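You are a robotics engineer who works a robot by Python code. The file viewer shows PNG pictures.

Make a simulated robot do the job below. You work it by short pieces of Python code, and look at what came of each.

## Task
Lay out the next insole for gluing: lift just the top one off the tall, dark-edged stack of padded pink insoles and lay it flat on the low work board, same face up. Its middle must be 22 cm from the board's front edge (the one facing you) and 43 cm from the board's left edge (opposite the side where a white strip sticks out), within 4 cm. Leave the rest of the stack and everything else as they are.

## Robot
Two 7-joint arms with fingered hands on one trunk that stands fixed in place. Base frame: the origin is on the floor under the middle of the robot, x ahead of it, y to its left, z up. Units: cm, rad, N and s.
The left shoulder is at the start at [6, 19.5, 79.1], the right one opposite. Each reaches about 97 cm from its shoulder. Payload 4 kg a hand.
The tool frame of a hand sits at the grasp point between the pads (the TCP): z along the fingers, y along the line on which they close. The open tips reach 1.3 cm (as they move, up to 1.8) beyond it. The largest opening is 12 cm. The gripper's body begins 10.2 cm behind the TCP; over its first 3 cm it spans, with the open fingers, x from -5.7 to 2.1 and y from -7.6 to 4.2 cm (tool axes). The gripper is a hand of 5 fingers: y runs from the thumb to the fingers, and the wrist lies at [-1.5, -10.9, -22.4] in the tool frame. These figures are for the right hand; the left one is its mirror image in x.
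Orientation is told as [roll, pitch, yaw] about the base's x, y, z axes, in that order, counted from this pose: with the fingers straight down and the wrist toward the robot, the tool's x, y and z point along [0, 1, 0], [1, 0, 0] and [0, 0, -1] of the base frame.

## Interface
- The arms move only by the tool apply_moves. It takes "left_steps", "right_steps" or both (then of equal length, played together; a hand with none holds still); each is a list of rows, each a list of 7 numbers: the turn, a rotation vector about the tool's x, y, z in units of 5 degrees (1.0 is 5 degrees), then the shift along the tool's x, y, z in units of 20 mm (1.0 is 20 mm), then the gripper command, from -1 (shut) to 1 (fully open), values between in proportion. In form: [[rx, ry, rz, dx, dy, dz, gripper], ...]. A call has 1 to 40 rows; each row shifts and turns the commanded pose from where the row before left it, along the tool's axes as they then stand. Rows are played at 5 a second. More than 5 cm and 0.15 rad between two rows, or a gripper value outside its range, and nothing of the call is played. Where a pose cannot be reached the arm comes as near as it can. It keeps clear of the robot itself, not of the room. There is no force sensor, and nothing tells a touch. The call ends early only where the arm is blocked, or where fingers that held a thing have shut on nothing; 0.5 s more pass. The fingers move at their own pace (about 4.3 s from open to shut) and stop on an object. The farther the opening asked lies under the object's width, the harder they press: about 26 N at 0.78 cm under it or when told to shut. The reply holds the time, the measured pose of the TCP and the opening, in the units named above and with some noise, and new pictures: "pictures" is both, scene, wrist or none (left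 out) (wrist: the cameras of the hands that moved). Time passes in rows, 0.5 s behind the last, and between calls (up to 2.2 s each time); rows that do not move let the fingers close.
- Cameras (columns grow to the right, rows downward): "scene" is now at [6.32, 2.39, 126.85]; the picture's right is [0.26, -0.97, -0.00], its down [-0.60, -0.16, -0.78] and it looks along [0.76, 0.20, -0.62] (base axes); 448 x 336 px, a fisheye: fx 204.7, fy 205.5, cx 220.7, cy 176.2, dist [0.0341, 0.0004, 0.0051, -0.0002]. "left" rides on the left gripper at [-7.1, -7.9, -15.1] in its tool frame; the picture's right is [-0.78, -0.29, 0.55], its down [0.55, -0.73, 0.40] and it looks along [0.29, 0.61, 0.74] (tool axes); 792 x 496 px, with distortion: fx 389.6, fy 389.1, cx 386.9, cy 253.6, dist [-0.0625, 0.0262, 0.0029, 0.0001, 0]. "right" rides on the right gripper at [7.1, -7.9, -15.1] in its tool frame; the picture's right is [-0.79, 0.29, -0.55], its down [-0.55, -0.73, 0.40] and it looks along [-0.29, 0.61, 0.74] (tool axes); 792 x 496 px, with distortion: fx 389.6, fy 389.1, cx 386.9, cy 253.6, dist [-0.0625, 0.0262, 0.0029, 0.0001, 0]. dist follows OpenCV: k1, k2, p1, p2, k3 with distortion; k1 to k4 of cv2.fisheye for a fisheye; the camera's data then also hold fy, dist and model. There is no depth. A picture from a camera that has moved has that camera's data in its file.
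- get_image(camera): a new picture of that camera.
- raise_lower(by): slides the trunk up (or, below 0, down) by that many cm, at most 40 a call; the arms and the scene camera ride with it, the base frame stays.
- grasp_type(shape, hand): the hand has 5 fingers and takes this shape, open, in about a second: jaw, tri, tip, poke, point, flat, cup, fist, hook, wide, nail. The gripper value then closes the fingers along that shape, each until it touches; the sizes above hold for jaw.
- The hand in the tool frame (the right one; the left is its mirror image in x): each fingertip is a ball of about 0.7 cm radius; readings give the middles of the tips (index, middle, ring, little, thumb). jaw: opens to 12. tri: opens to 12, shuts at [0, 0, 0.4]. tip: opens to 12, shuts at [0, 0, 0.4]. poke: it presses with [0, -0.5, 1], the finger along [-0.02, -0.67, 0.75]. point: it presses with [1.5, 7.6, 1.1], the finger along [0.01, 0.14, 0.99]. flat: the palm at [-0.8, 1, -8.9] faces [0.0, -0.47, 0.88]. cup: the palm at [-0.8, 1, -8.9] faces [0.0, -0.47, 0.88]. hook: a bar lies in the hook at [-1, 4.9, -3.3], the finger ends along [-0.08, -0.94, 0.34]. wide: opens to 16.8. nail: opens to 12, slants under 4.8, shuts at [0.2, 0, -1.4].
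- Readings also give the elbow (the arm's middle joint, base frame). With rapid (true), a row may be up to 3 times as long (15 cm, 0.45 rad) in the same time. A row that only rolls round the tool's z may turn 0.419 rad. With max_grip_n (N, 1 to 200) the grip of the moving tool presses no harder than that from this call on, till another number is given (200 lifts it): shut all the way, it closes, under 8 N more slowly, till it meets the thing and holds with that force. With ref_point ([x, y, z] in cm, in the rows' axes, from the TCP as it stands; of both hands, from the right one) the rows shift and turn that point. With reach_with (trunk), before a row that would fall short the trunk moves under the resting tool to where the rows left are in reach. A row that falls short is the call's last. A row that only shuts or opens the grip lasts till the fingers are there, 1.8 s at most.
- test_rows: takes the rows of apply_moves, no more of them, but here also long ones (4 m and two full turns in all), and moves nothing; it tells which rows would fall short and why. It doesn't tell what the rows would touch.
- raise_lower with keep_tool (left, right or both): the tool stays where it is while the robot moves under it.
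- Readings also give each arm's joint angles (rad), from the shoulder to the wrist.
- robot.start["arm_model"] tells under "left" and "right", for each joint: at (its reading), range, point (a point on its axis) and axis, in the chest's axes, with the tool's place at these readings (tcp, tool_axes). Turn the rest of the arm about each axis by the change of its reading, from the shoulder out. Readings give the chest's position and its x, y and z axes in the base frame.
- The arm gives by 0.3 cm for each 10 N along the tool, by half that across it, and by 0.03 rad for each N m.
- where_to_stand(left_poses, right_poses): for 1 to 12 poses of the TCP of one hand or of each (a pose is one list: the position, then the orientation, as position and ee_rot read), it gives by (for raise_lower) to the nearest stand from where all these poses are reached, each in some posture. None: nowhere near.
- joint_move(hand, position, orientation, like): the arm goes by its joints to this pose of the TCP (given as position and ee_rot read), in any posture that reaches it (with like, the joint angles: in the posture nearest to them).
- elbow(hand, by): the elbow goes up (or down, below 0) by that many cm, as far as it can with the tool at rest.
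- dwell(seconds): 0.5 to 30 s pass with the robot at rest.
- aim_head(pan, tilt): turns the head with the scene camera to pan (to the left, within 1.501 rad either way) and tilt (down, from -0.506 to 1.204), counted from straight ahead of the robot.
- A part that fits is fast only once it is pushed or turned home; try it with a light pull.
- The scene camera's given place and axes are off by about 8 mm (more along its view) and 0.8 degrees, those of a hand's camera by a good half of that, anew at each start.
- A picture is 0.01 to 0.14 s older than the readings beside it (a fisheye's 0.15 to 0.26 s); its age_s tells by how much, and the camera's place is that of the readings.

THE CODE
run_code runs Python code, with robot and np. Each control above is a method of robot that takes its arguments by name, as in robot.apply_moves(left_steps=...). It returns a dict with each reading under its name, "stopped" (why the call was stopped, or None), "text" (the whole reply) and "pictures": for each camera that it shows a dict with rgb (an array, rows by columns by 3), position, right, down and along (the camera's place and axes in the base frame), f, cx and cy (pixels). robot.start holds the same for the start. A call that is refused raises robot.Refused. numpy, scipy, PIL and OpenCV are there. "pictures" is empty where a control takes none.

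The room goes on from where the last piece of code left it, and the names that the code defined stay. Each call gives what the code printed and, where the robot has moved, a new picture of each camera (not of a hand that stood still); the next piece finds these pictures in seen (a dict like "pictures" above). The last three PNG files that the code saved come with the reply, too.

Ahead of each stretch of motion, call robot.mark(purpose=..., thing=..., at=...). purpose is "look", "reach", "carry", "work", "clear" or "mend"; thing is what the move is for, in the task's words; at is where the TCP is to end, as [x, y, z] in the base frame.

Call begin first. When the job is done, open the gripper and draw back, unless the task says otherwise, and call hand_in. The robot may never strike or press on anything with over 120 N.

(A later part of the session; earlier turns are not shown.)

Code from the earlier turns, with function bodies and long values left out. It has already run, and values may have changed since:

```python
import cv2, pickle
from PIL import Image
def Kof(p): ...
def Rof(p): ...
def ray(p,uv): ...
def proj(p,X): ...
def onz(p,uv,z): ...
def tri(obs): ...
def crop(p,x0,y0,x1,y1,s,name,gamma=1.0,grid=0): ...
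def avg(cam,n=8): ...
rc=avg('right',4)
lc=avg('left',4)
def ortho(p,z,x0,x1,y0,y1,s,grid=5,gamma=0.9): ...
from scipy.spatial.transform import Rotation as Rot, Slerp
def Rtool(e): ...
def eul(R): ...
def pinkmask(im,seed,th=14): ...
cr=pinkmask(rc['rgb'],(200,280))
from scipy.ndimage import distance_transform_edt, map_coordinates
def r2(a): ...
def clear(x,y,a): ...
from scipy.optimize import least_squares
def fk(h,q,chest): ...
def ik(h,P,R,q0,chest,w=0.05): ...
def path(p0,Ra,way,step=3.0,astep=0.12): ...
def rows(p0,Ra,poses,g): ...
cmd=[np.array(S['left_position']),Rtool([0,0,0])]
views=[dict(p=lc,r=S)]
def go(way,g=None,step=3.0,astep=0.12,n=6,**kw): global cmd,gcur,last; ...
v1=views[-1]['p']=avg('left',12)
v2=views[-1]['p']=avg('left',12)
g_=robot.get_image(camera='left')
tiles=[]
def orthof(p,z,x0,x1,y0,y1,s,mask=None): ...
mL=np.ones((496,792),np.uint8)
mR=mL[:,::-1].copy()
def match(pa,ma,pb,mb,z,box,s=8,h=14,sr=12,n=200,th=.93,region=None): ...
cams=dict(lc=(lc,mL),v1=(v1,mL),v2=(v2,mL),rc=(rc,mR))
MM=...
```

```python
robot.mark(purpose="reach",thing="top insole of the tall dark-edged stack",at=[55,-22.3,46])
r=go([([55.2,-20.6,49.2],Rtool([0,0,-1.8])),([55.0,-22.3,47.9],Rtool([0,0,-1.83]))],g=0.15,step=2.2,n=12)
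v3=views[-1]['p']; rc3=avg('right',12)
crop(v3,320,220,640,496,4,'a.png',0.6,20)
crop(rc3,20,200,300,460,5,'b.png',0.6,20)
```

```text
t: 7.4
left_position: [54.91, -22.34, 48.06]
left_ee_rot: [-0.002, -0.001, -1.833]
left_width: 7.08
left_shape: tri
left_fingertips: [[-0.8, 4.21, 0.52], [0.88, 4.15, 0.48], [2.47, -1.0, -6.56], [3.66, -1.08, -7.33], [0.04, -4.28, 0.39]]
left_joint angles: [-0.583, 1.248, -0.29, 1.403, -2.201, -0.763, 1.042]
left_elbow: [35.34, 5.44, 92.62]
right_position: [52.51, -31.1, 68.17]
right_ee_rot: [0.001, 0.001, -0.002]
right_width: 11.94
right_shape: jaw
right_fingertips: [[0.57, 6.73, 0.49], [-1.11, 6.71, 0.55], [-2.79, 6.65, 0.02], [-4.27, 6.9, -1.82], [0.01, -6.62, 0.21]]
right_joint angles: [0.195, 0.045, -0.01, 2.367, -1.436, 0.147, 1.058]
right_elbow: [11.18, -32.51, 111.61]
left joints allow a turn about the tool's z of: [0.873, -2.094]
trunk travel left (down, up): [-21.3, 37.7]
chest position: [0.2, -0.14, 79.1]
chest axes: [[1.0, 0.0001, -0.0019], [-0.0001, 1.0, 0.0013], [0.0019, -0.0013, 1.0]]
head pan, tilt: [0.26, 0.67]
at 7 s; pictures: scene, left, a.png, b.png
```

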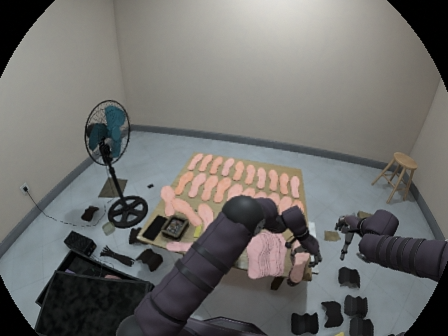

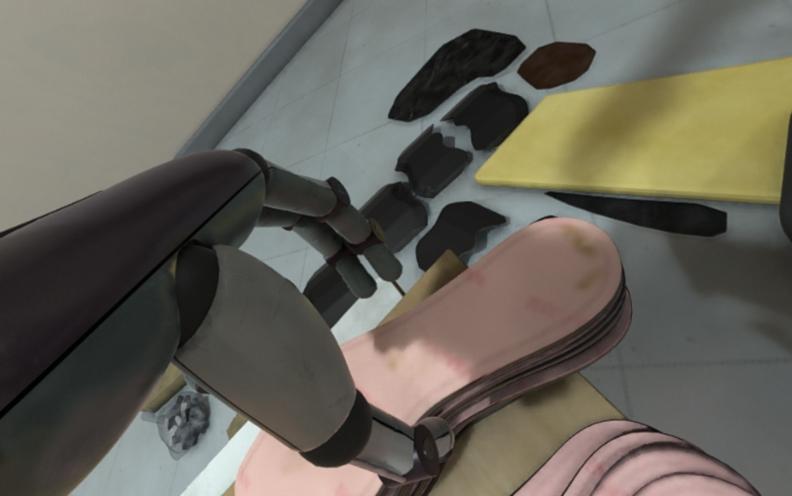

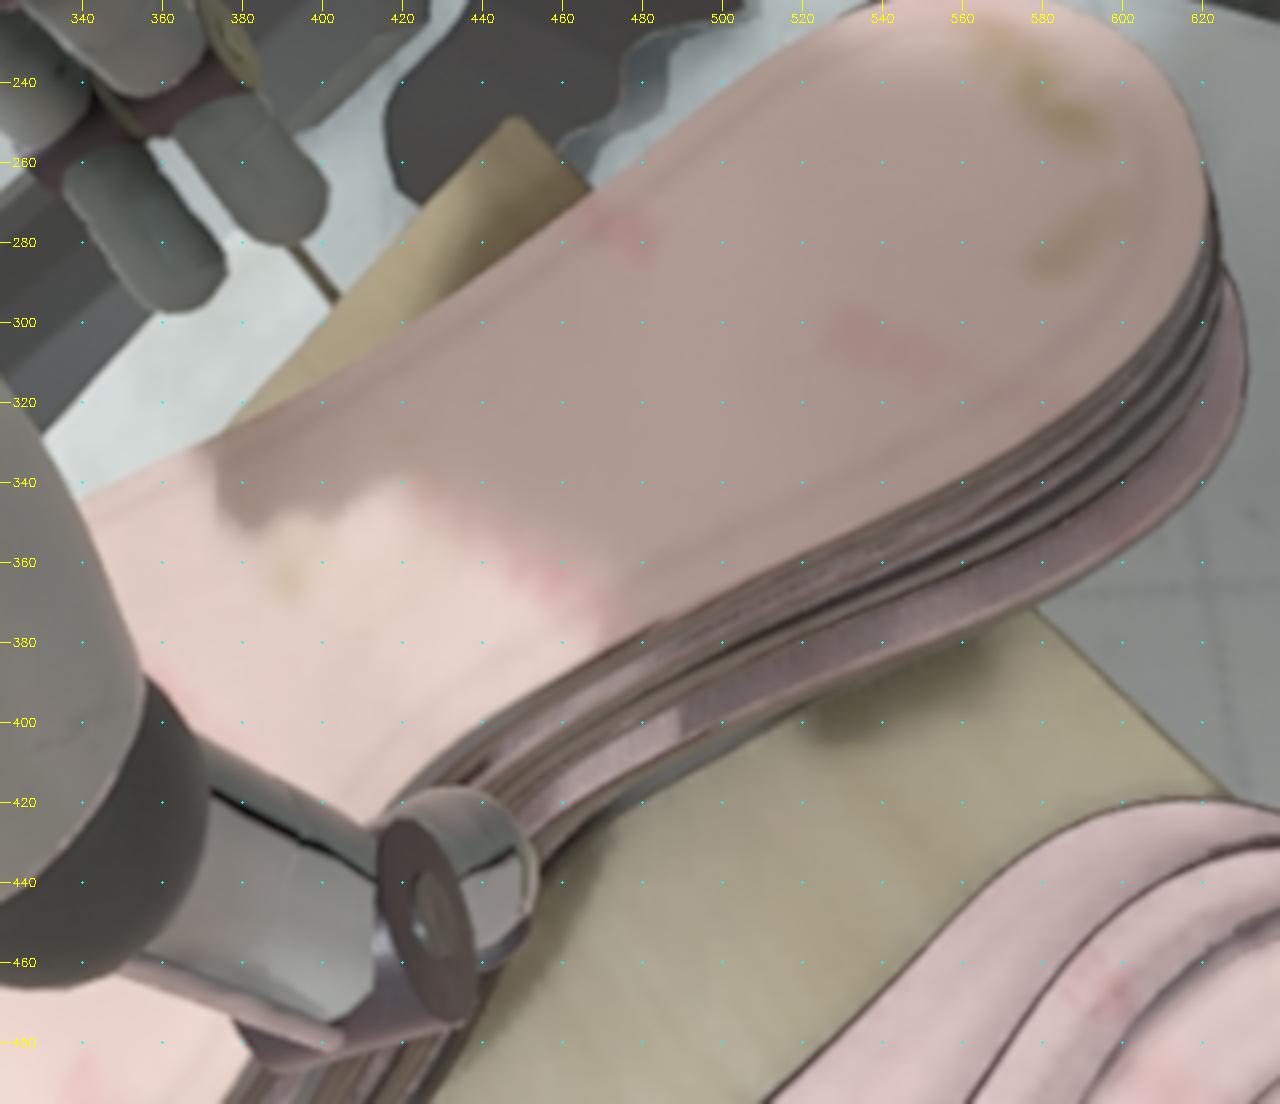

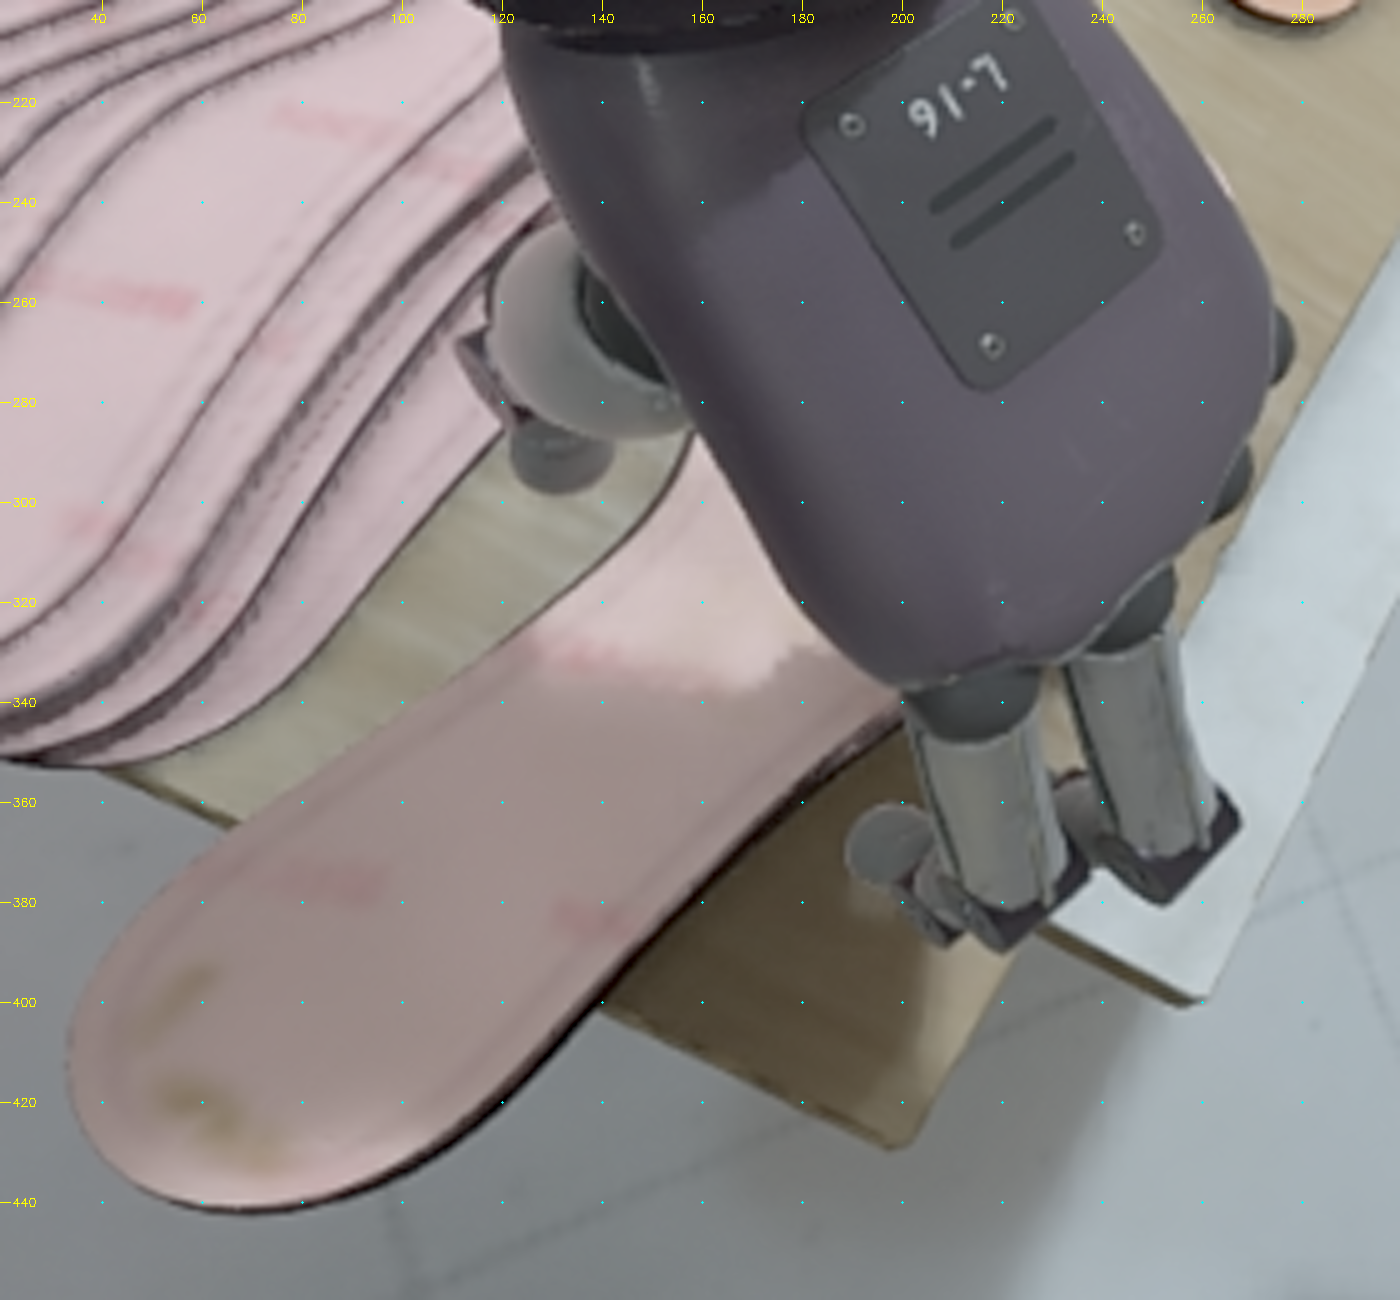

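```python
from scipy.ndimage import gaussian_filter1d
from scipy.spatial import cKDTree
def resample(W,n):
    W=np.vstack([W,W[:1]]); d=np.r_[0,np.cumsum(np.linalg.norm(np.diff(W,axis=0),axis=1))]; t=np.linspace(0,d[-1],n,endpoint=False)
    return np.c_[np.interp(t,d,W[:,0]),np.interp(t,d,W[:,1])]
def normals(U):
    T=np.roll(U,-1,0)-np.roll(U,1,0); T/=np.linalg.norm(T,axis=1)[:,None]+1e-12; N=np.c_[T[:,1],-T[:,0]]
    a=np.sum(U[:,0]*np.roll(U[:,1],-1)-U[:,1]*np.roll(U[:,0],-1))
    return N*np.sign(a)
def edges(p,X,mask,sr=5,ming=8):
    U=proj(p,X); N=normals(U); t=np.arange(-sr-3,sr+3.01,.1)
    im=p['rgb'].astype(np.float32)[...,0]
    Q=U[:,None]+N[:,None]*t[None,:,None]
    I=map_coordinates(im,[Q[...,1],Q[...,0]],order=3); m=map_coordinates(mask.astype(float),[Q[...,1],Q[...,0]],order=0).min(1)>0
    G=-gaussian_filter1d(I,6,axis=1,order=1)*10; G[:,:30]=0; G[:,-30:]=0
    G2=G*(np.roll(I,20,1)>.85*I[:,:10].mean(1)[:,None])
    k=G2.argmax(1); ok=m&(G2.max(1)>ming)&(k>31)&(k<len(t)-32)
    return U+N*t[k][:,None],ok
W0=resample(gaussian_filter1d(onz(rc,cr,45.3)[:,:2],3,axis=0,mode='wrap'),300)
def z3(W,z): return np.c_[W,np.full(len(W),z)]
Er,ok=edges(rc,z3(W0,45.3),np.ones_like(mL),3,3); print(ok.mean())
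Er=gaussian_filter1d(Er,1.2,axis=0,mode='wrap')
Wr=onz(rc,Er,45.3)[:,:2]
def sd(ref,Q):
    N=normals(ref); i=cKDTree(ref).query(Q)[1]; return np.sum((Q-ref[i])*N[i],1)
def fit2d(p,mask,Wref,z,x0,srs=(9,5,3),scale=True):
    c=Wref.mean(0); x=np.array(x0,float)
    T=lambda x:(Wref-c)@r2(x[2]).T*(1+x[3])+c+x[:2]
    for sr in srs:
        E,ok=edges(p,z3(T(x),z),mask,sr); Q=onz(p,E[ok],z)[:,:2]
        s=least_squares(lambda x:np.r_[sd(T(x),Q),0 if scale else 1e3*x[3]],x,loss='soft_l1',f_scale=.04); x=s.x
    g=np.abs(s.fun[:-1])<.12
    return x,E[ok][g],np.std(s.fun[:-1][g])
EE={}; tiles=[]
for n,p in (('v1',v1),('v2',v2),('v3',v3)):
    x,E,e=fit2d(p,mL,Wr,45.3,[.6,-.35,.012,0]); EE[n]=E; print(n,x*[1,1,57.3,100],len(E),e)
    im=np.clip(p['rgb'],0,255).astype(np.uint8).copy()
    for u in E: im[int(round(u[1])),int(round(u[0]))]=(0,255,0)
    tiles.append(im[60:,220:660])
Image.fromarray(np.hstack(tiles)).save('a.png')
cams['v3']=(v3,mL)
for a,b,z,box,s in (('v2','v3',1,(-30,130,-160,-25),3),('v1','v3',1,(-30,130,-160,-25),3)):
    m=match(*cams[a],*cams[b],z,box,s); print(a,b,z,len(m),np.median([k[3] for k in m],axis=0) if m else '')
    MM+=[(a,b,z)+k for k in m]
crop(rc3,110,270,230,395,9,'b.png',0.7,10)
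crop(v3,320,230,470,320,9,'c.png',0.7,10)
```

```text
1.0
v1 [ 0.67 -0.3   0.65  0.85] 259 0.028514146824506252
v2 [ 0.66 -0.52  0.09  2.42] 144 0.01936854676743591
v3 [ 0.87 -0.47  0.34  4.03] 101 0.0315146472737695
v2 v3 1 29 [ 0.22 -0.49  0.  ]
v1 v3 1 7 [ 0.17 -0.72  0.  ]
at 7 s; pictures: a.png, b.png, c.png
```

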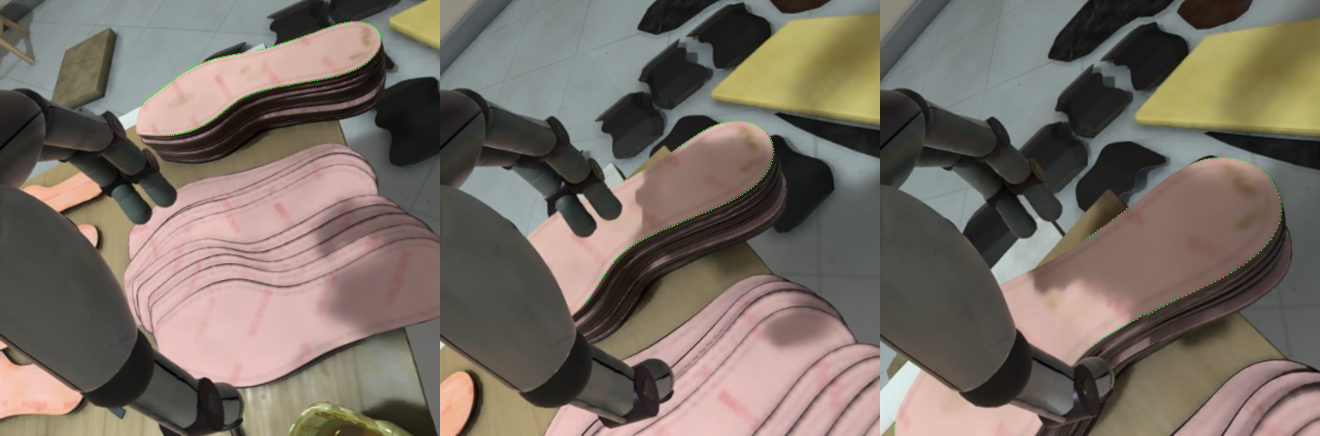

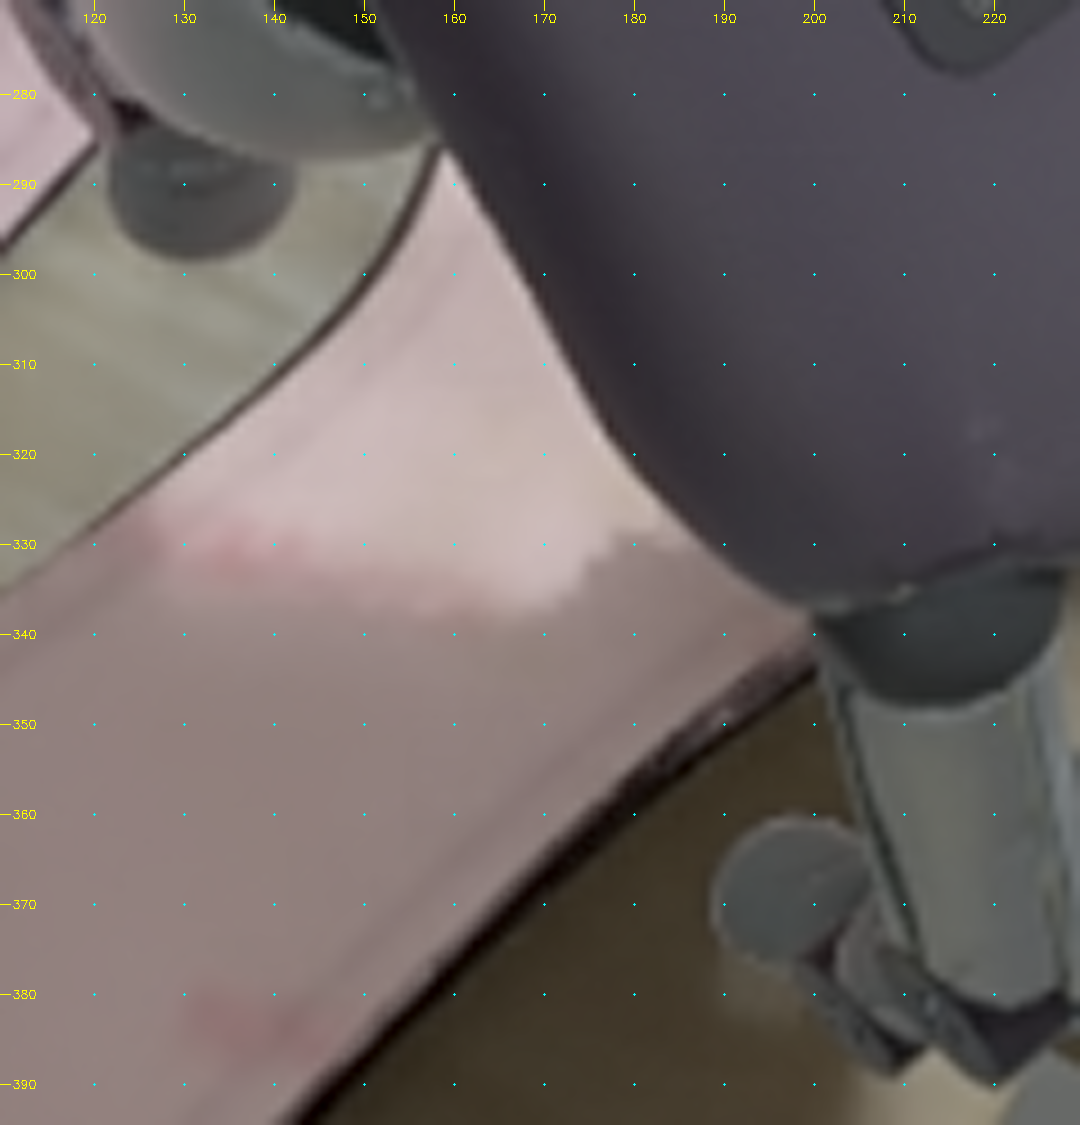

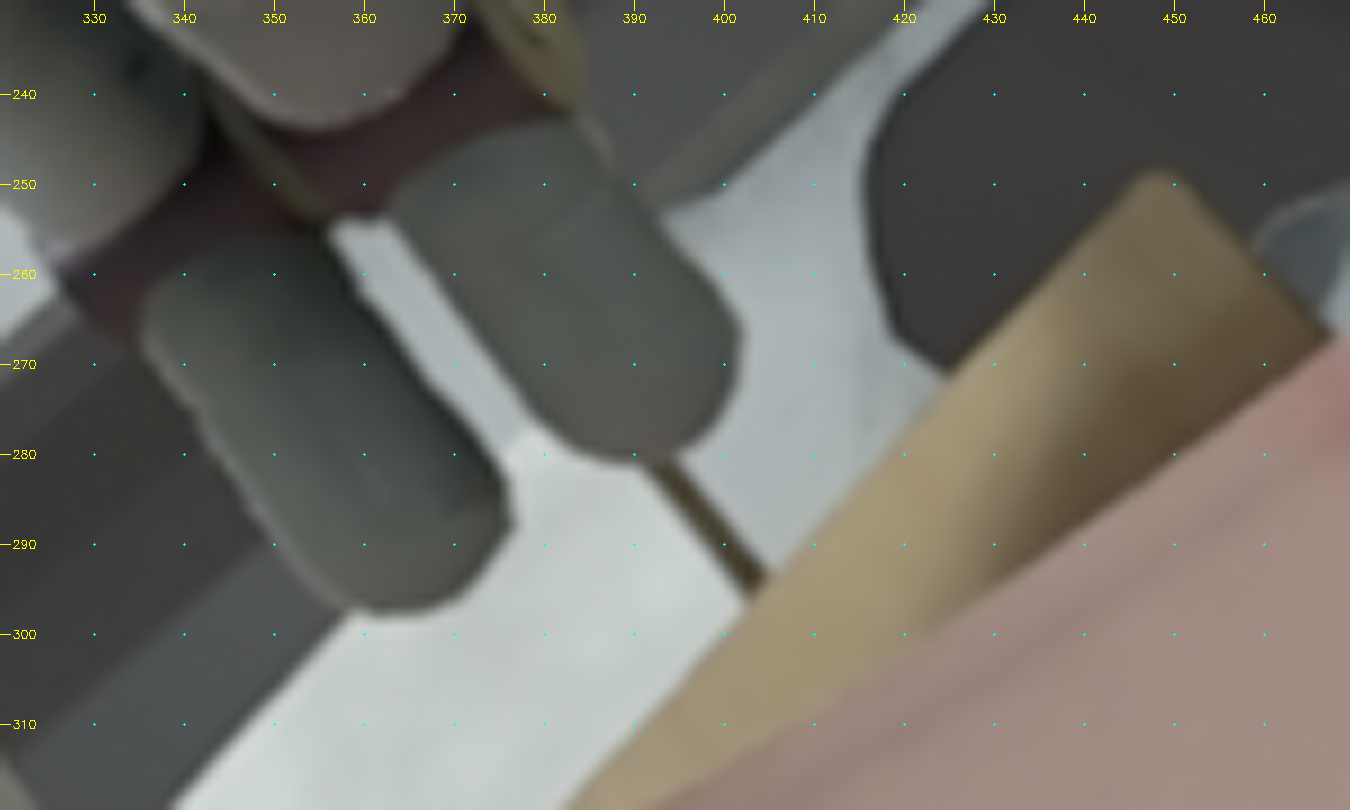

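```python
def edges(p,X,mask,sr=5,ming=6):
    U=proj(p,X); N=normals(U); t=np.arange(-sr-3,sr+3.01,.1)
    im=p['rgb'].astype(np.float32)
    Q=U[:,None]+N[:,None]*t[None,:,None]
    I=np.stack([map_coordinates(im[...,c],[Q[...,1],Q[...,0]],order=3) for c in range(3)],-1); m=map_coordinates(mask.astype(float),[Q[...,1],Q[...,0]],order=0).min(1)>0
    G=np.linalg.norm(gaussian_filter1d(I,6,axis=1,order=1)*10,axis=2); G[:,:30]=0; G[:,-30:]=0
    pk=(G>=np.roll(G,1,1))&(G>np.roll(G,-1,1))&(G>.55*G.max(1)[:,None]); k=pk.argmax(1)
    ok=m&(G.max(1)>ming)&(k>31)&(k<len(t)-32)
    return U+N*t[k][:,None],ok
Er,ok=edges(rc,z3(W0,45.3),np.ones_like(mL),3,3); Er=gaussian_filter1d(Er[ok],1.2,axis=0,mode='wrap'); Wr=onz(rc,Er,45.3)[:,:2]
tiles=[]; XF={}
for n,p in (('v1',v1),('v2',v2),('v3',v3)):
    x,E,e=fit2d(p,mL,Wr,45.3,[.7,-.45,.005,.02],(6,4,3)); EE[n]=E; XF[n]=x; print(n,x*[1,1,57.3,100],len(E),e)
    im=np.clip(p['rgb'],0,255).astype(np.uint8).copy()
    for u in E: im[int(round(u[1])),int(round(u[0]))]=(0,255,0)
    tiles.append(im[60:,220:660])
Image.fromarray(np.hstack(tiles)).save('a.png')
# print/stain features by chroma
def chroma(p,z,box,s):
    im,m=orthof(p,z,*box,s); im=cv2.GaussianBlur(im,(0,0),1.5)+1
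    return np.dstack([np.log(np.abs(im[...,0]/im[...,1])),np.log(np.abs(im[...,1]/im[...,2]))]).astype(np.float32)
box=(42,72,-29,-15); s=20; A=chroma(rc,45.3,box,s); FT=[]
for (fx,fy,h,vs) in ((45.45,-20.4,(12,24),'123'),(46.5,-18.9,(20,12),'123'),(48.5,-19.4,(14,20),'123'),(55.8,-22.8,(14,14),'13'),(49.7,-22.7,(12,14),'123'),(58.3,-23.3,(14,20),'1'),(63.2,-22.8,(30,24),'1')):
    r_=int(round((box[1]-fx)*s)); c=int(round((box[3]-fy)*s)); Xa=np.array([box[1]-r_/s,box[3]-c/s,45.3])
    for k in vs:
        n='v'+k; p=cams[n][0]; B=chroma(p,45.3,box,s); sr=10; r1=r_-11; c1=c+8
        C=cv2.matchTemplate(B[r1-h[0]-sr:r1+h[0]+sr+1,c1-h[1]-sr:c1+h[1]+sr+1],A[r_-h[0]:r_+h[0]+1,c-h[1]:c+h[1]+1],cv2.TM_CCOEFF_NORMED)
        Cu=cv2.resize(C,None,fx=9,fy=9,interpolation=cv2.INTER_CUBIC); i,j=(np.array(np.unravel_index(Cu.argmax(),Cu.shape))+.5)/9-.5
        Xb=np.array([box[1]-(r1+i-sr)/s,box[3]-(c1+j-sr)/s,45.3]); print(n,Xa,Xb-Xa,round(float(C.max()),2))
        if C.max()>.8: FT.append((n,proj(rc,Xa)[0],proj(p,Xb)[0]))
```

```text
v1 [ 0.66 -0.3   0.65  0.81] 260 0.02754514253693338
v2 [ 0.64 -0.52  0.07  2.27] 150 0.027027268464579528
v3 [ 0.86 -0.46  0.33  3.92] 157 0.032838651712217906
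v1 [ 45.45 -20.4   45.3 ] [ 0.54 -0.47  0.  ] 1.0
v2 [ 45.45 -20.4   45.3 ] [ 0.41 -0.56  0.  ] 0.96
v3 [ 45.45 -20.4   45.3 ] [ 0.4  -0.49  0.  ] 0.98
v1 [ 46.5 -18.9  45.3] [ 0.53 -0.47  0.  ] 0.99
v2 [ 46.5 -18.9  45.3] [ 0.41 -0.57  0.  ] 0.99
v3 [ 46.5 -18.9  45.3] [ 0.38 -0.47  0.  ] 0.99
v1 [ 48.5 -19.4  45.3] [ 0.54 -0.43  0.  ] 0.99
v2 [ 48.5 -19.4  45.3] [ 0.43 -0.56  0.  ] 0.99
v3 [ 48.5 -19.4  45.3] [ 0.48 -0.48  0.  ] 0.99
v1 [ 55.8 -22.8  45.3] [ 0.62 -0.33  0.  ] 0.99
v3 [ 55.8 -22.8  45.3] [ 0.82 -0.52  0.  ] 0.92
v1 [ 49.7 -22.7  45.3] [ 0.59 -0.38  0.  ] 0.99
v2 [ 49.7 -22.7  45.3] [ 0.49 -0.53  0.  ] 0.99
v3 [ 49.7 -22.7  45.3] [ 0.56 -0.53  0.  ] 0.99
v1 [ 58.3 -23.3  45.3] [ 0.63 -0.27  0.  ] 1.0
v1 [ 63.2 -22.8  45.3] [ 0.68 -0.23  0.  ] 0.99
at 7 s; pictures: a.png
```

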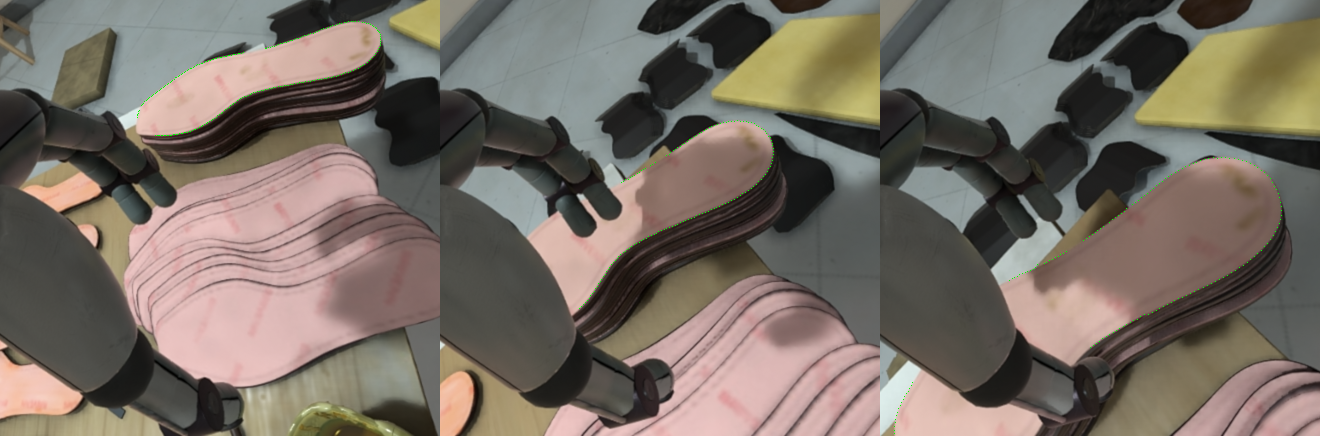

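```python
def pert(p,x6,intr=None):
    R=Rof(p); q=dict(p); q['position']=np.array(p['position'])+R@x6[:3]; R=R@Rot.from_rotvec(x6[3:]).as_matrix()
    q['right'],q['down'],q['along']=R.T
    if intr is not None:
        q['f']=p['f']*(1+intr[0]); q['fy']=p['fy']*(1+intr[0]); q['cx']=p['cx']+intr[1]; q['cy']=p['cy']+intr[2]; q['dist']=np.array(p['dist'])+[intr[3],0,0,0,0]
    return q
Rct=Rot.from_matrix([Rtool(v['r']['left_ee_rot']).T@Rof(v['p']) for v in views]).mean().as_matrix(); tct=np.array([-7.1,-7.9,-15.1])
for v in views:
    R=Rtool(v['r']['left_ee_rot']); t=np.array(v['r']['left_position'])
    print(R.T@(v['p']['position']-t), np.degrees(Rot.from_matrix(Rct.T@R.T@Rof(v['p'])).as_rotvec()))
toolcam=dict(lc); toolcam['position']=tct; toolcam['right'],toolcam['down'],toolcam['along']=Rct.T
# tips seen in left cam (tool coords -> px)
TIP=[([-0.63,6.72,0.5],(373.0,238.0)),([1.09,6.68,0.51],(349.8,254.0)),([2.73,6.77,0],(322.6,265.2)),([-0.86,5.21,0.5],(383.8,253.8)),([0.87,5.23,0.53],(359.2,271.2)),([-0.83,4.2,0.5],(389.0,268.0)),([0.87,4.17,0.48],(363.6,285.0))]
PT=[[('rc',(202.3,428.3)),('v3',(448.2,247.0)),('v2',(444.0,204.0))]]
LN=['lc','v1','v2','v3']
def unpack(x):
    d=dict(mL=x[0:6],mR=x[6:12],pl=x[12:15],iL=x[15:19],iR=x[19:23],bias=x[23])
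    C={n:pert(pert(cams[n][0],x[24+6*i:30+6*i]),d['mL'],d['iL']) for i,n in enumerate(LN)}
    C['rc']=pert(rc,d['mR'],d['iR']); C['tool']=pert(toolcam,d['mL'],d['iL']); return d,C
def onpl(p,uv,pl):
    d=ray(p,uv); o=np.array(p['position']); n=np.array([-pl[1],-pl[2],1]); P=np.array([55,-22,45.5+pl[0]])
    return o+d*(((P-o)@n)/(d@n))[:,None]
def toolpose(C,n):
    R=Rof(C[n])@Rof(C['tool']).T; return C[n]['position']-R@C['tool']['position'],R
RT=[('v3',[-0.83,4.2,0.5],(197.2,368.6),.8),('v3',[0,-4.28,0.39],(131.8,289.6),1.5)]
def resid(x,si=1,st=1,parts=False):
    d,C=unpack(x); r={}
    r['prior']=np.r_[d['mL']/([.25,.25,.35]+[.005]*3),d['mR']/([.3,.3,.4]+[.006]*3),d['pl'][1:]/(.004*st),d['iL']/(si*np.array([.005,1.5,1.5,.005])),d['iR']/(si*np.array([.005,1.5,1.5,.005])),d['bias']/.03,x[24:]/np.tile([.07]*3+[.0018]*3,len(LN))]
    ref=onpl(C['rc'],Er,d['pl'])[:,:2]
    for n in EE: r['e'+n]=(sd(ref,onpl(C[n],EE[n],d['pl'])[:,:2])-d['bias'])/.06
    r['ft']=np.concatenate([(onpl(C['rc'],a,d['pl'])-onpl(C[n],b,d['pl']))[0,:2] for n,a,b in FT])/.04
    r['tip']=np.concatenate([proj(C['tool'],X)[0]-u for X,u in TIP])/1.3
    q=[]
    for n,X,u,s_ in RT:
        t,R=toolpose(C,n); q.append((proj(C['rc'],R@X+t)[0]-u)/s_)
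    r['rt']=np.concatenate(q); q=[]
    for ob in PT:
        X,_=tri([(C[n],u) for n,u in ob]); q+=[(proj(C[n],X)[0]-u)/.8 for n,u in ob]
    r['pt']=np.concatenate(q); q=[]
    for key in sorted(set((m[0],m[1],m[2]) for m in MM)):
        if key[2]>45: continue
        ms=[m for m in MM if m[:3]==key]; a,b=C[key[0]],C[key[1]]
        da=ray(a,[m[3] for m in ms]); db=ray(b,[m[4] for m in ms]); B=b['position']-a['position']
        n=np.cross(B,da); n/=np.linalg.norm(n,axis=1)[:,None]; q.append(np.sum(n*db,1)*389/.7)
        w=np.cross(da,db); t=np.sum(np.cross(B,db)*w,1)/np.sum(w*w,1); z=a['position'][2]+t*da[:,2]
        q.append((z-key[2])/(1.0 if key[2]>30 else 4))
    r['mm']=np.concatenate(q)
    return r if parts else np.concatenate(list(r.values()))
def solve(si=1,st=1,x0=None):
    xs=np.r_[[.3]*3,[.005]*3,[.3]*3,[.005]*3,.3,.004,.004,[.005,1.5,1.5,.005]*2,.03,np.tile([.07]*3+[.002]*3,len(LN))]
    s=least_squares(lambda u:resid(u*xs,si,st),np.zeros(len(xs)),loss='soft_l1',f_scale=1.5,diff_step=None,max_nfev=25)
    x=s.x*xs; d,C=unpack(x); cov=np.linalg.inv(s.jac.T@s.jac)
    def gap(x):
        d,C=unpack(x); t,R=toolpose(C,LN[-1]); return t[2]-45.5-d['pl'][0]
    g=np.array([(gap(x+1e-3*xs*np.eye(len(x))[i])-gap(x))/1e-3 for i in range(len(x))])
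    print('si',si,'st',st,'cost',round(s.cost,1),'mL',d['mL']*[1,1,1,57.3,57.3,57.3],'mR',d['mR']*[1,1,1,57.3,57.3,57.3],'\n plane',45.5+d['pl'][0],np.degrees(d['pl'][1:]),'iL',d['iL']*[100,1,1,100],'iR',d['iR']*[100,1,1,100])
    print(' rms',{k:round(float(np.sqrt(np.mean(v**2))),2) for k,v in resid(x,si,st,True).items()})
    print(' tcp',toolpose(C,LN[-1])[0],'gap',round(gap(x),3),'+-',round(np.sqrt(g@cov@g),3),'corner',tri([(C[n],u) for n,u in PT[0]])[0]); print(x[24:].reshape(-1,6)*[1,1,1,57.3,57.3,57.3])
    return x
xa=solve(.05,1); xb=solve(1,1); xc=solve(3,4)
```

```text
[ -7.22  -7.76 -15.09] [-0.07 -0.02  0.04]
[ -7.06  -7.87 -14.97] [ 0.05 -0.05 -0.08]
[ -7.12  -7.77 -14.99] [0.13 0.11 0.06]
[ -7.04  -7.83 -15.01] [-0.11 -0.04 -0.03]
si 0.05 st 1 cost 77.8 mL [ 0.02  0.17  0.14  0.54 -0.05 -0.21] mR [ 0.24 -0.38  0.13  0.26  0.11 -0.19] 
 plane 45.95554115689949 [-0.21 -0.36] iL [0.   0.01 0.   0.  ] iR [-0.  0.  0.  0.]
 rms {'prior': 0.63, 'ev1': 0.44, 'ev2': 0.43, 'ev3': 0.45, 'ft': 0.97, 'tip': 0.34, 'rt': 0.41, 'pt': 0.72, 'mm': 0.34}
 tcp [ 54.93 -22.35  47.93] gap 1.976 +- 0.082 corner [ 50.05 -30.02  39.85]
[[-0.02 -0.01 -0.01  0.05 -0.04 -0.03]
 [-0.   -0.11  0.    0.05  0.04  0.05]
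 [ 0.02  0.04  0.03 -0.02 -0.04 -0.11]
 [ 0.07  0.01 -0.02  0.01  0.07  0.04]]
si 1 st 1 cost 75.7 mL [ 0.05  0.2   0.09  0.45  0.06 -0.21] mR [ 0.32 -0.43  0.1   0.13  0.01 -0.18] 
 plane 45.96327534667684 [-0.16 -0.31] iL [0.23 1.23 1.14 0.02] iR [ 0.01 -0.06  0.56  0.22]
 rms {'prior': 0.61, 'ev1': 0.43, 'ev2': 0.44, 'ev3': 0.44, 'ft': 0.96, 'tip': 0.34, 'rt': 0.45, 'pt': 0.56, 'mm': 0.32}
 tcp [ 54.94 -22.36  47.93] gap 1.969 +- 0.085 corner [ 50.06 -30.02  39.87]
[[-0.01 -0.01 -0.01  0.06 -0.01 -0.02]
 [-0.   -0.08 -0.01  0.07  0.05  0.05]
 [ 0.02  0.05  0.02 -0.04 -0.05 -0.11]
 [ 0.06  0.01 -0.01 -0.02  0.06  0.03]]
si 3 st 4 cost 72.5 mL [ 0.08  0.23  0.16  0.29  0.12 -0.24] mR [ 0.21 -0.29  0.09  0.02 -0.04 -0.19] 
 plane 45.9798575452685 [-0.16 -0.67] iL [0.02 2.32 2.77 0.07] iR [ 0.31 -1.18  2.73  0.42]
 rms {'prior': 0.5, 'ev1': 0.43, 'ev2': 0.43, 'ev3': 0.42, 'ft': 0.98, 'tip': 0.35, 'rt': 0.53, 'pt': 0.66, 'mm': 0.32}
 tcp [ 54.95 -22.37  47.95] gap 1.97 +- 0.087 corner [ 50.08 -30.    39.97]
[[-0.01 -0.01 -0.01  0.05 -0.01 -0.01]
 [-0.   -0.06 -0.01  0.08  0.07  0.03]
 [ 0.01  0.05  0.03 -0.04 -0.06 -0.1 ]
 [ 0.04 -0.   -0.01 -0.03  0.04  0.04]]
at 7 s; pictures: none, as the robot has not moved
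```

```python
d,C=unpack(xb); REF=onpl(C['rc'],Er,d['pl']); ZT=45.5+d['pl'][0]
Wd=resample(gaussian_filter1d(REF[:,:2],1.5,axis=0,mode='wrap'),3000); N=normals(Wd)
sel=(N[:,1]>.5)&(Wd[:,0]>48)&(Wd[:,0]<66); idx=np.where(sel)[0]; idx=idx[np.argsort(Wd[idx,0])]
dz=np.arange(.5,-3,-.01); tiles=[]
for n in ('v1','v2','v3'):
    X=np.concatenate([np.repeat(Wd[idx][None],len(dz),0),np.repeat((ZT+dz)[:,None,None],len(idx),1)],2)
    uv=proj(C[n],X).reshape(len(dz),len(idx),2).astype(np.float32)
    im=cv2.remap(C[n]['rgb'].astype(np.float32),uv[...,0],uv[...,1],cv2.INTER_CUBIC)
    for xa_,xb_ in ((54,56.5),(62,65)):
        k=(Wd[idx,0]>xa_)&(Wd[idx,0]<xb_); pr=im[:,k,0].mean(1); g=gaussian_filter1d(pr,2,order=1)
        pk=[(round(float(dz[i]),2),round(float(g[i]),1)) for i in range(1,len(g)-1) if abs(g[i])>.35 and abs(g[i])>=abs(g[i-1]) and abs(g[i])>abs(g[i+1])]
        v=C[n]['position']-np.r_[Wd[idx[k]].mean(0),ZT]; print(n,xa_,'slope',round(float(v[:2]@N[idx[k]].mean(0)/v[2]),2),pk[:7])
    im=(255*(np.clip(im,0,255)/255)**.55).astype(np.uint8)
    for z in np.arange(0,-3,-.5): cv2.putText(im,f'-{abs(z)}',(0,int((.5-z)*100)+4),0,.4,(255,255,0),1)
    for x_ in range(49,66,2): cv2.putText(im,str(x_),(int(np.searchsorted(Wd[idx,0],x_)),12),0,.4,(0,0,255),1)
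    tiles.append(im)
Image.fromarray(np.vstack(tiles)).save('a.png')
t,R=toolpose(C,'v3'); tl=[]
for n in ('rc','v3'):
    o=ortho(C[n],ZT,47,63,-29,-15,50,1,.7)
    for X in ([-0.83,4.2,0.5],[.87,4.2,.5],[0,-4.28,.4],[-0.83,3.2,0.5],[.87,3.2,.5],[0,-3.28,.4]):
        w=R@X+t; cv2.circle(o,(int((-15-w[1])*50),int((63-w[0])*50)),35,(0,255,0),1)
    M=cv2.moments(REF[:,:2].astype(np.float32)); COM=np.array([M['m10'],M['m01']])/M['m00']; cv2.circle(o,(int((-15-COM[1])*50),int((63-COM[0])*50)),5,(255,0,0),-1)
    tl.append(o)
Image.fromarray(np.hstack(tl)).save('b.png'); print(COM,cv2.minAreaRect(REF[:,:2].astype(np.float32)))
Lt=(z3(Wd,ZT)-t)@R
for x_ in (-2,-.85,0,.85,2):
    k=np.abs(Lt[:,0]-x_)<.05; print(x_,Lt[k,1].min(),Lt[k,1].max())
print(eul(R))
```

```text
v1 54 slope 0.9 [(0.41, 0.4), (0.01, -5.4), (-0.72, -0.6), (-1.06, 2.3), (-1.48, -2.7), (-2.86, 0.9)]
v1 62 slope 0.78 [(-0.08, -4.8), (-0.45, 0.6), (-0.69, -1.0), (-1.04, 3.7), (-1.53, -2.7), (-2.93, 0.6)]
v2 54 slope 0.6 [(0.03, -4.5), (-0.36, -0.6), (-0.89, 0.5), (-1.21, 1.7), (-1.51, -1.8), (-1.89, -0.8), (-2.14, 0.6)]
v2 62 slope 0.45 [(-1.65, -0.4)]
v3 54 slope 0.36 [(0.05, -4.7), (-0.44, -0.5), (-0.7, 0.6), (-1.26, 1.0), (-1.63, -1.6), (-2.03, -0.8), (-2.31, 0.8)]
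v3 62 slope 0.18 []
[ 57.63 -22.11] ((56.906036376953125, -22.383197784423828), (8.195340156555176, 24.139019012451172), 86.91495513916016)
-2 -2.5617374065305305 2.3641506890375856
-0.85 -2.5967085137571275 2.314559605025816
0 -2.6837388458169325 2.3268394964286756
0.85 -2.87753853976999 2.3848150291662713
2 -3.429901005760392 2.526064019780522
[-0.    0.   -1.83]
at 7 s; pictures: a.png, b.png
```

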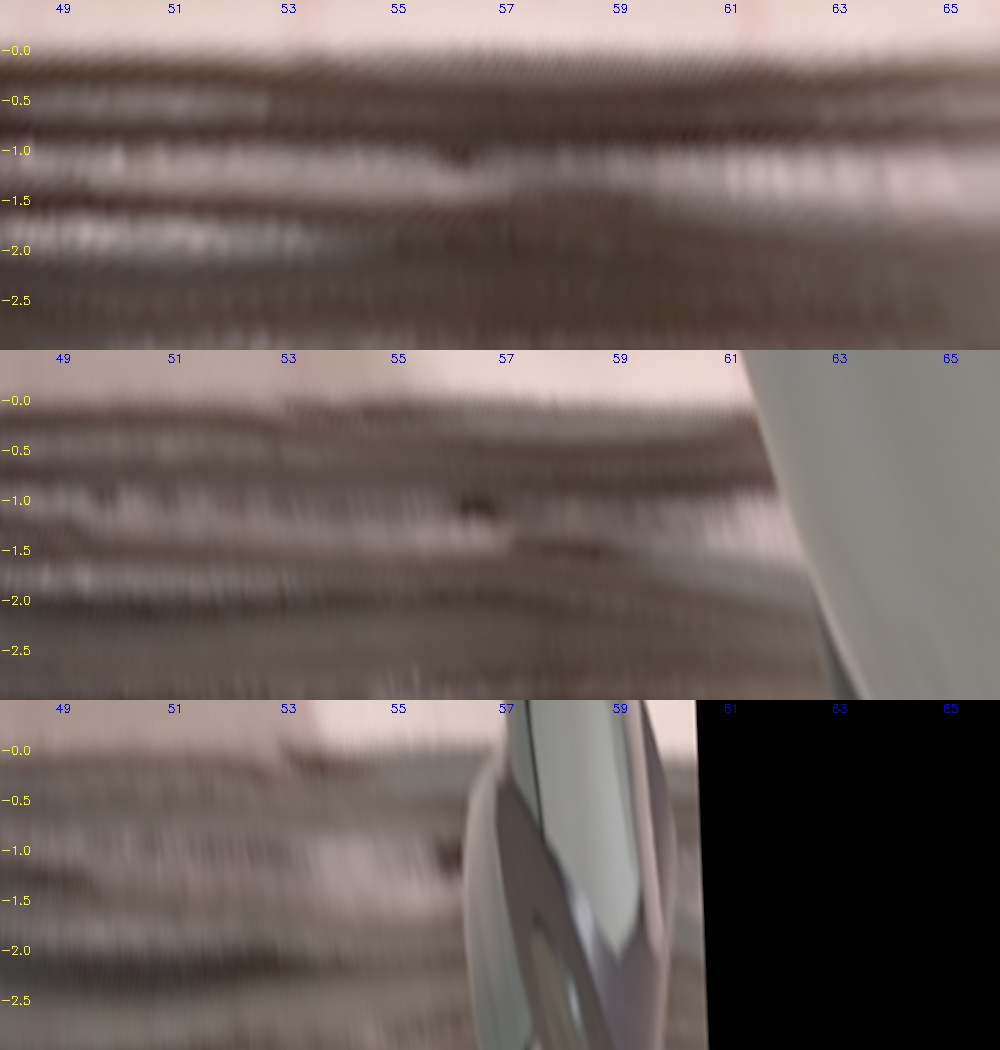

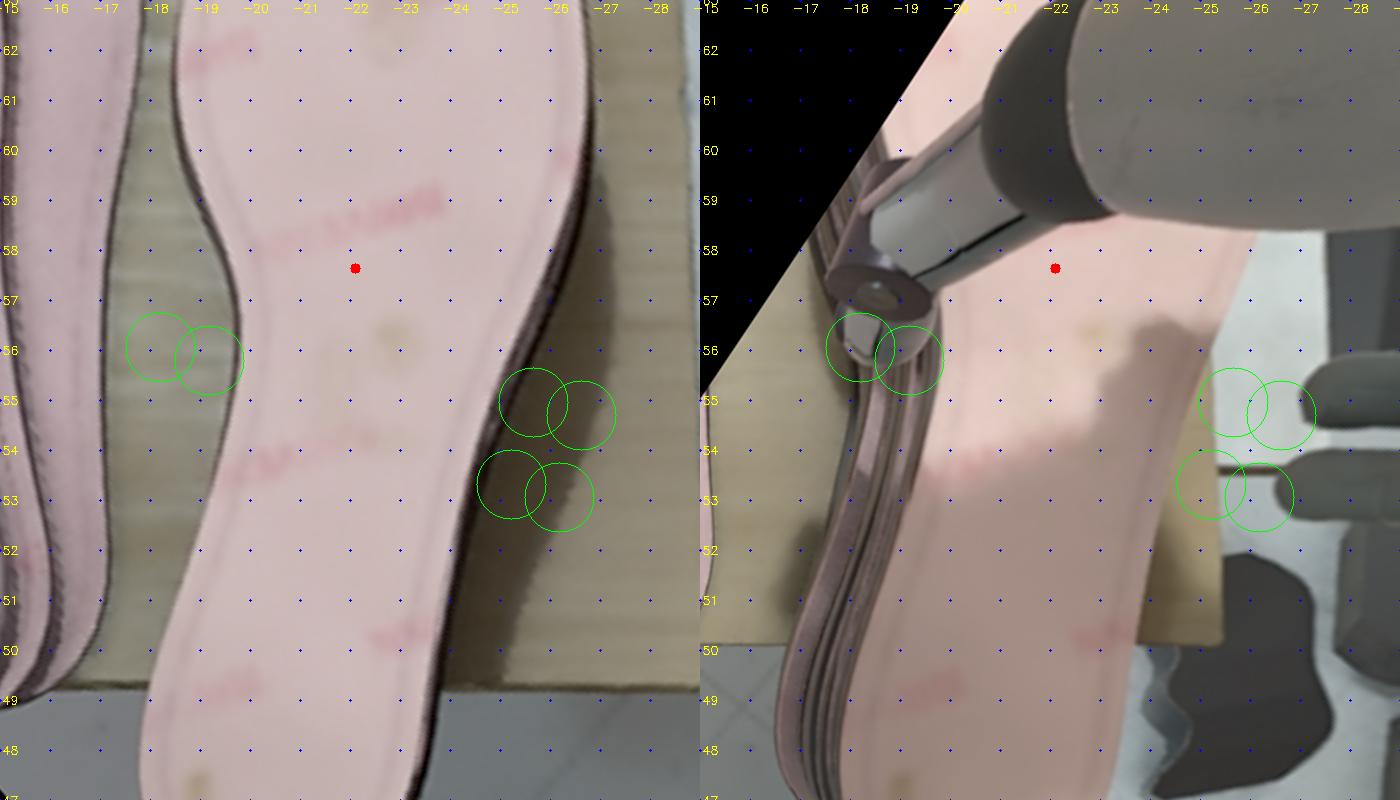

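```python
Rg=cmd[1]@Rot.from_rotvec([-0.015,0,0]).as_matrix()
print('thumb dz',(Rg@[0,-3.3,.4])[2],'finger dz',(Rg@[0,3.2,.5])[2])
pg=cmd[0]+cmd[1]@[0,-.16,0]+[0,0,-1.53]
robot.mark(purpose="reach",thing="top insole of the tall dark-edged stack",at=[float(v) for v in pg])
r=go([(pg,Rg)],g=0.03,step=0.6,n=12)
v4=views[-1]['p']; rc4=avg('right',12); cams['v4']=(v4,mL)
x,E,e=fit2d(v4,mL,Wr,45.3,XF['v3'],(6,4,3)); EE['v4']=E; XF['v4']=x; print(x*[1,1,57.3,100],len(E),e)
crop(rc4,110,270,230,395,9,'b.png',0.7,10)
crop(v4,320,230,520,470,5,'c.png',0.7,10)
```

```text
thumb dz -0.44945314461462643 finger dz -0.45194555103442974
t: 8.7
left_position: [55.05, -22.25, 46.49]
left_ee_rot: [-0.003, -0.016, -1.831]
left_width: 6.3
left_shape: tri
left_fingertips: [[-0.99, 3.75, 0.5], [0.93, 3.85, 0.51], [2.47, -1.0, -6.56], [3.66, -1.08, -7.33], [-0.08, -4.01, 0.38]]
left_joint angles: [-0.559, 1.278, -0.272, 1.393, -2.182, -0.754, 1.005]
left_elbow: [35.99, 5.37, 91.38]
right_position: [52.52, -31.11, 68.16]
right_ee_rot: [0.001, 0.001, -0.002]
right_width: 11.94
right_shape: jaw
right_fingertips: [[0.57, 6.73, 0.49], [-1.11, 6.71, 0.55], [-2.79, 6.65, 0.02], [-4.27, 6.9, -1.82], [0.01, -6.62, 0.21]]
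right_joint angles: [0.195, 0.045, -0.01, 2.367, -1.436, 0.147, 1.058]
right_elbow: [11.45, -32.56, 111.54]
left joints allow a turn about the tool's z of: [0.873, -2.269]
trunk travel left (down, up): [-21.3, 37.7]
chest position: [0.2, -0.14, 79.09]
chest axes: [[1.0, 0.0, -0.0019], [0.0, 1.0, 0.0013], [0.0019, -0.0013, 1.0]]
head pan, tilt: [0.26, 0.67]
[ 0.95 -0.77  0.92  4.74] 146 0.02751777903440725
at 9 s; pictures: scene, left, b.png, c.png
```

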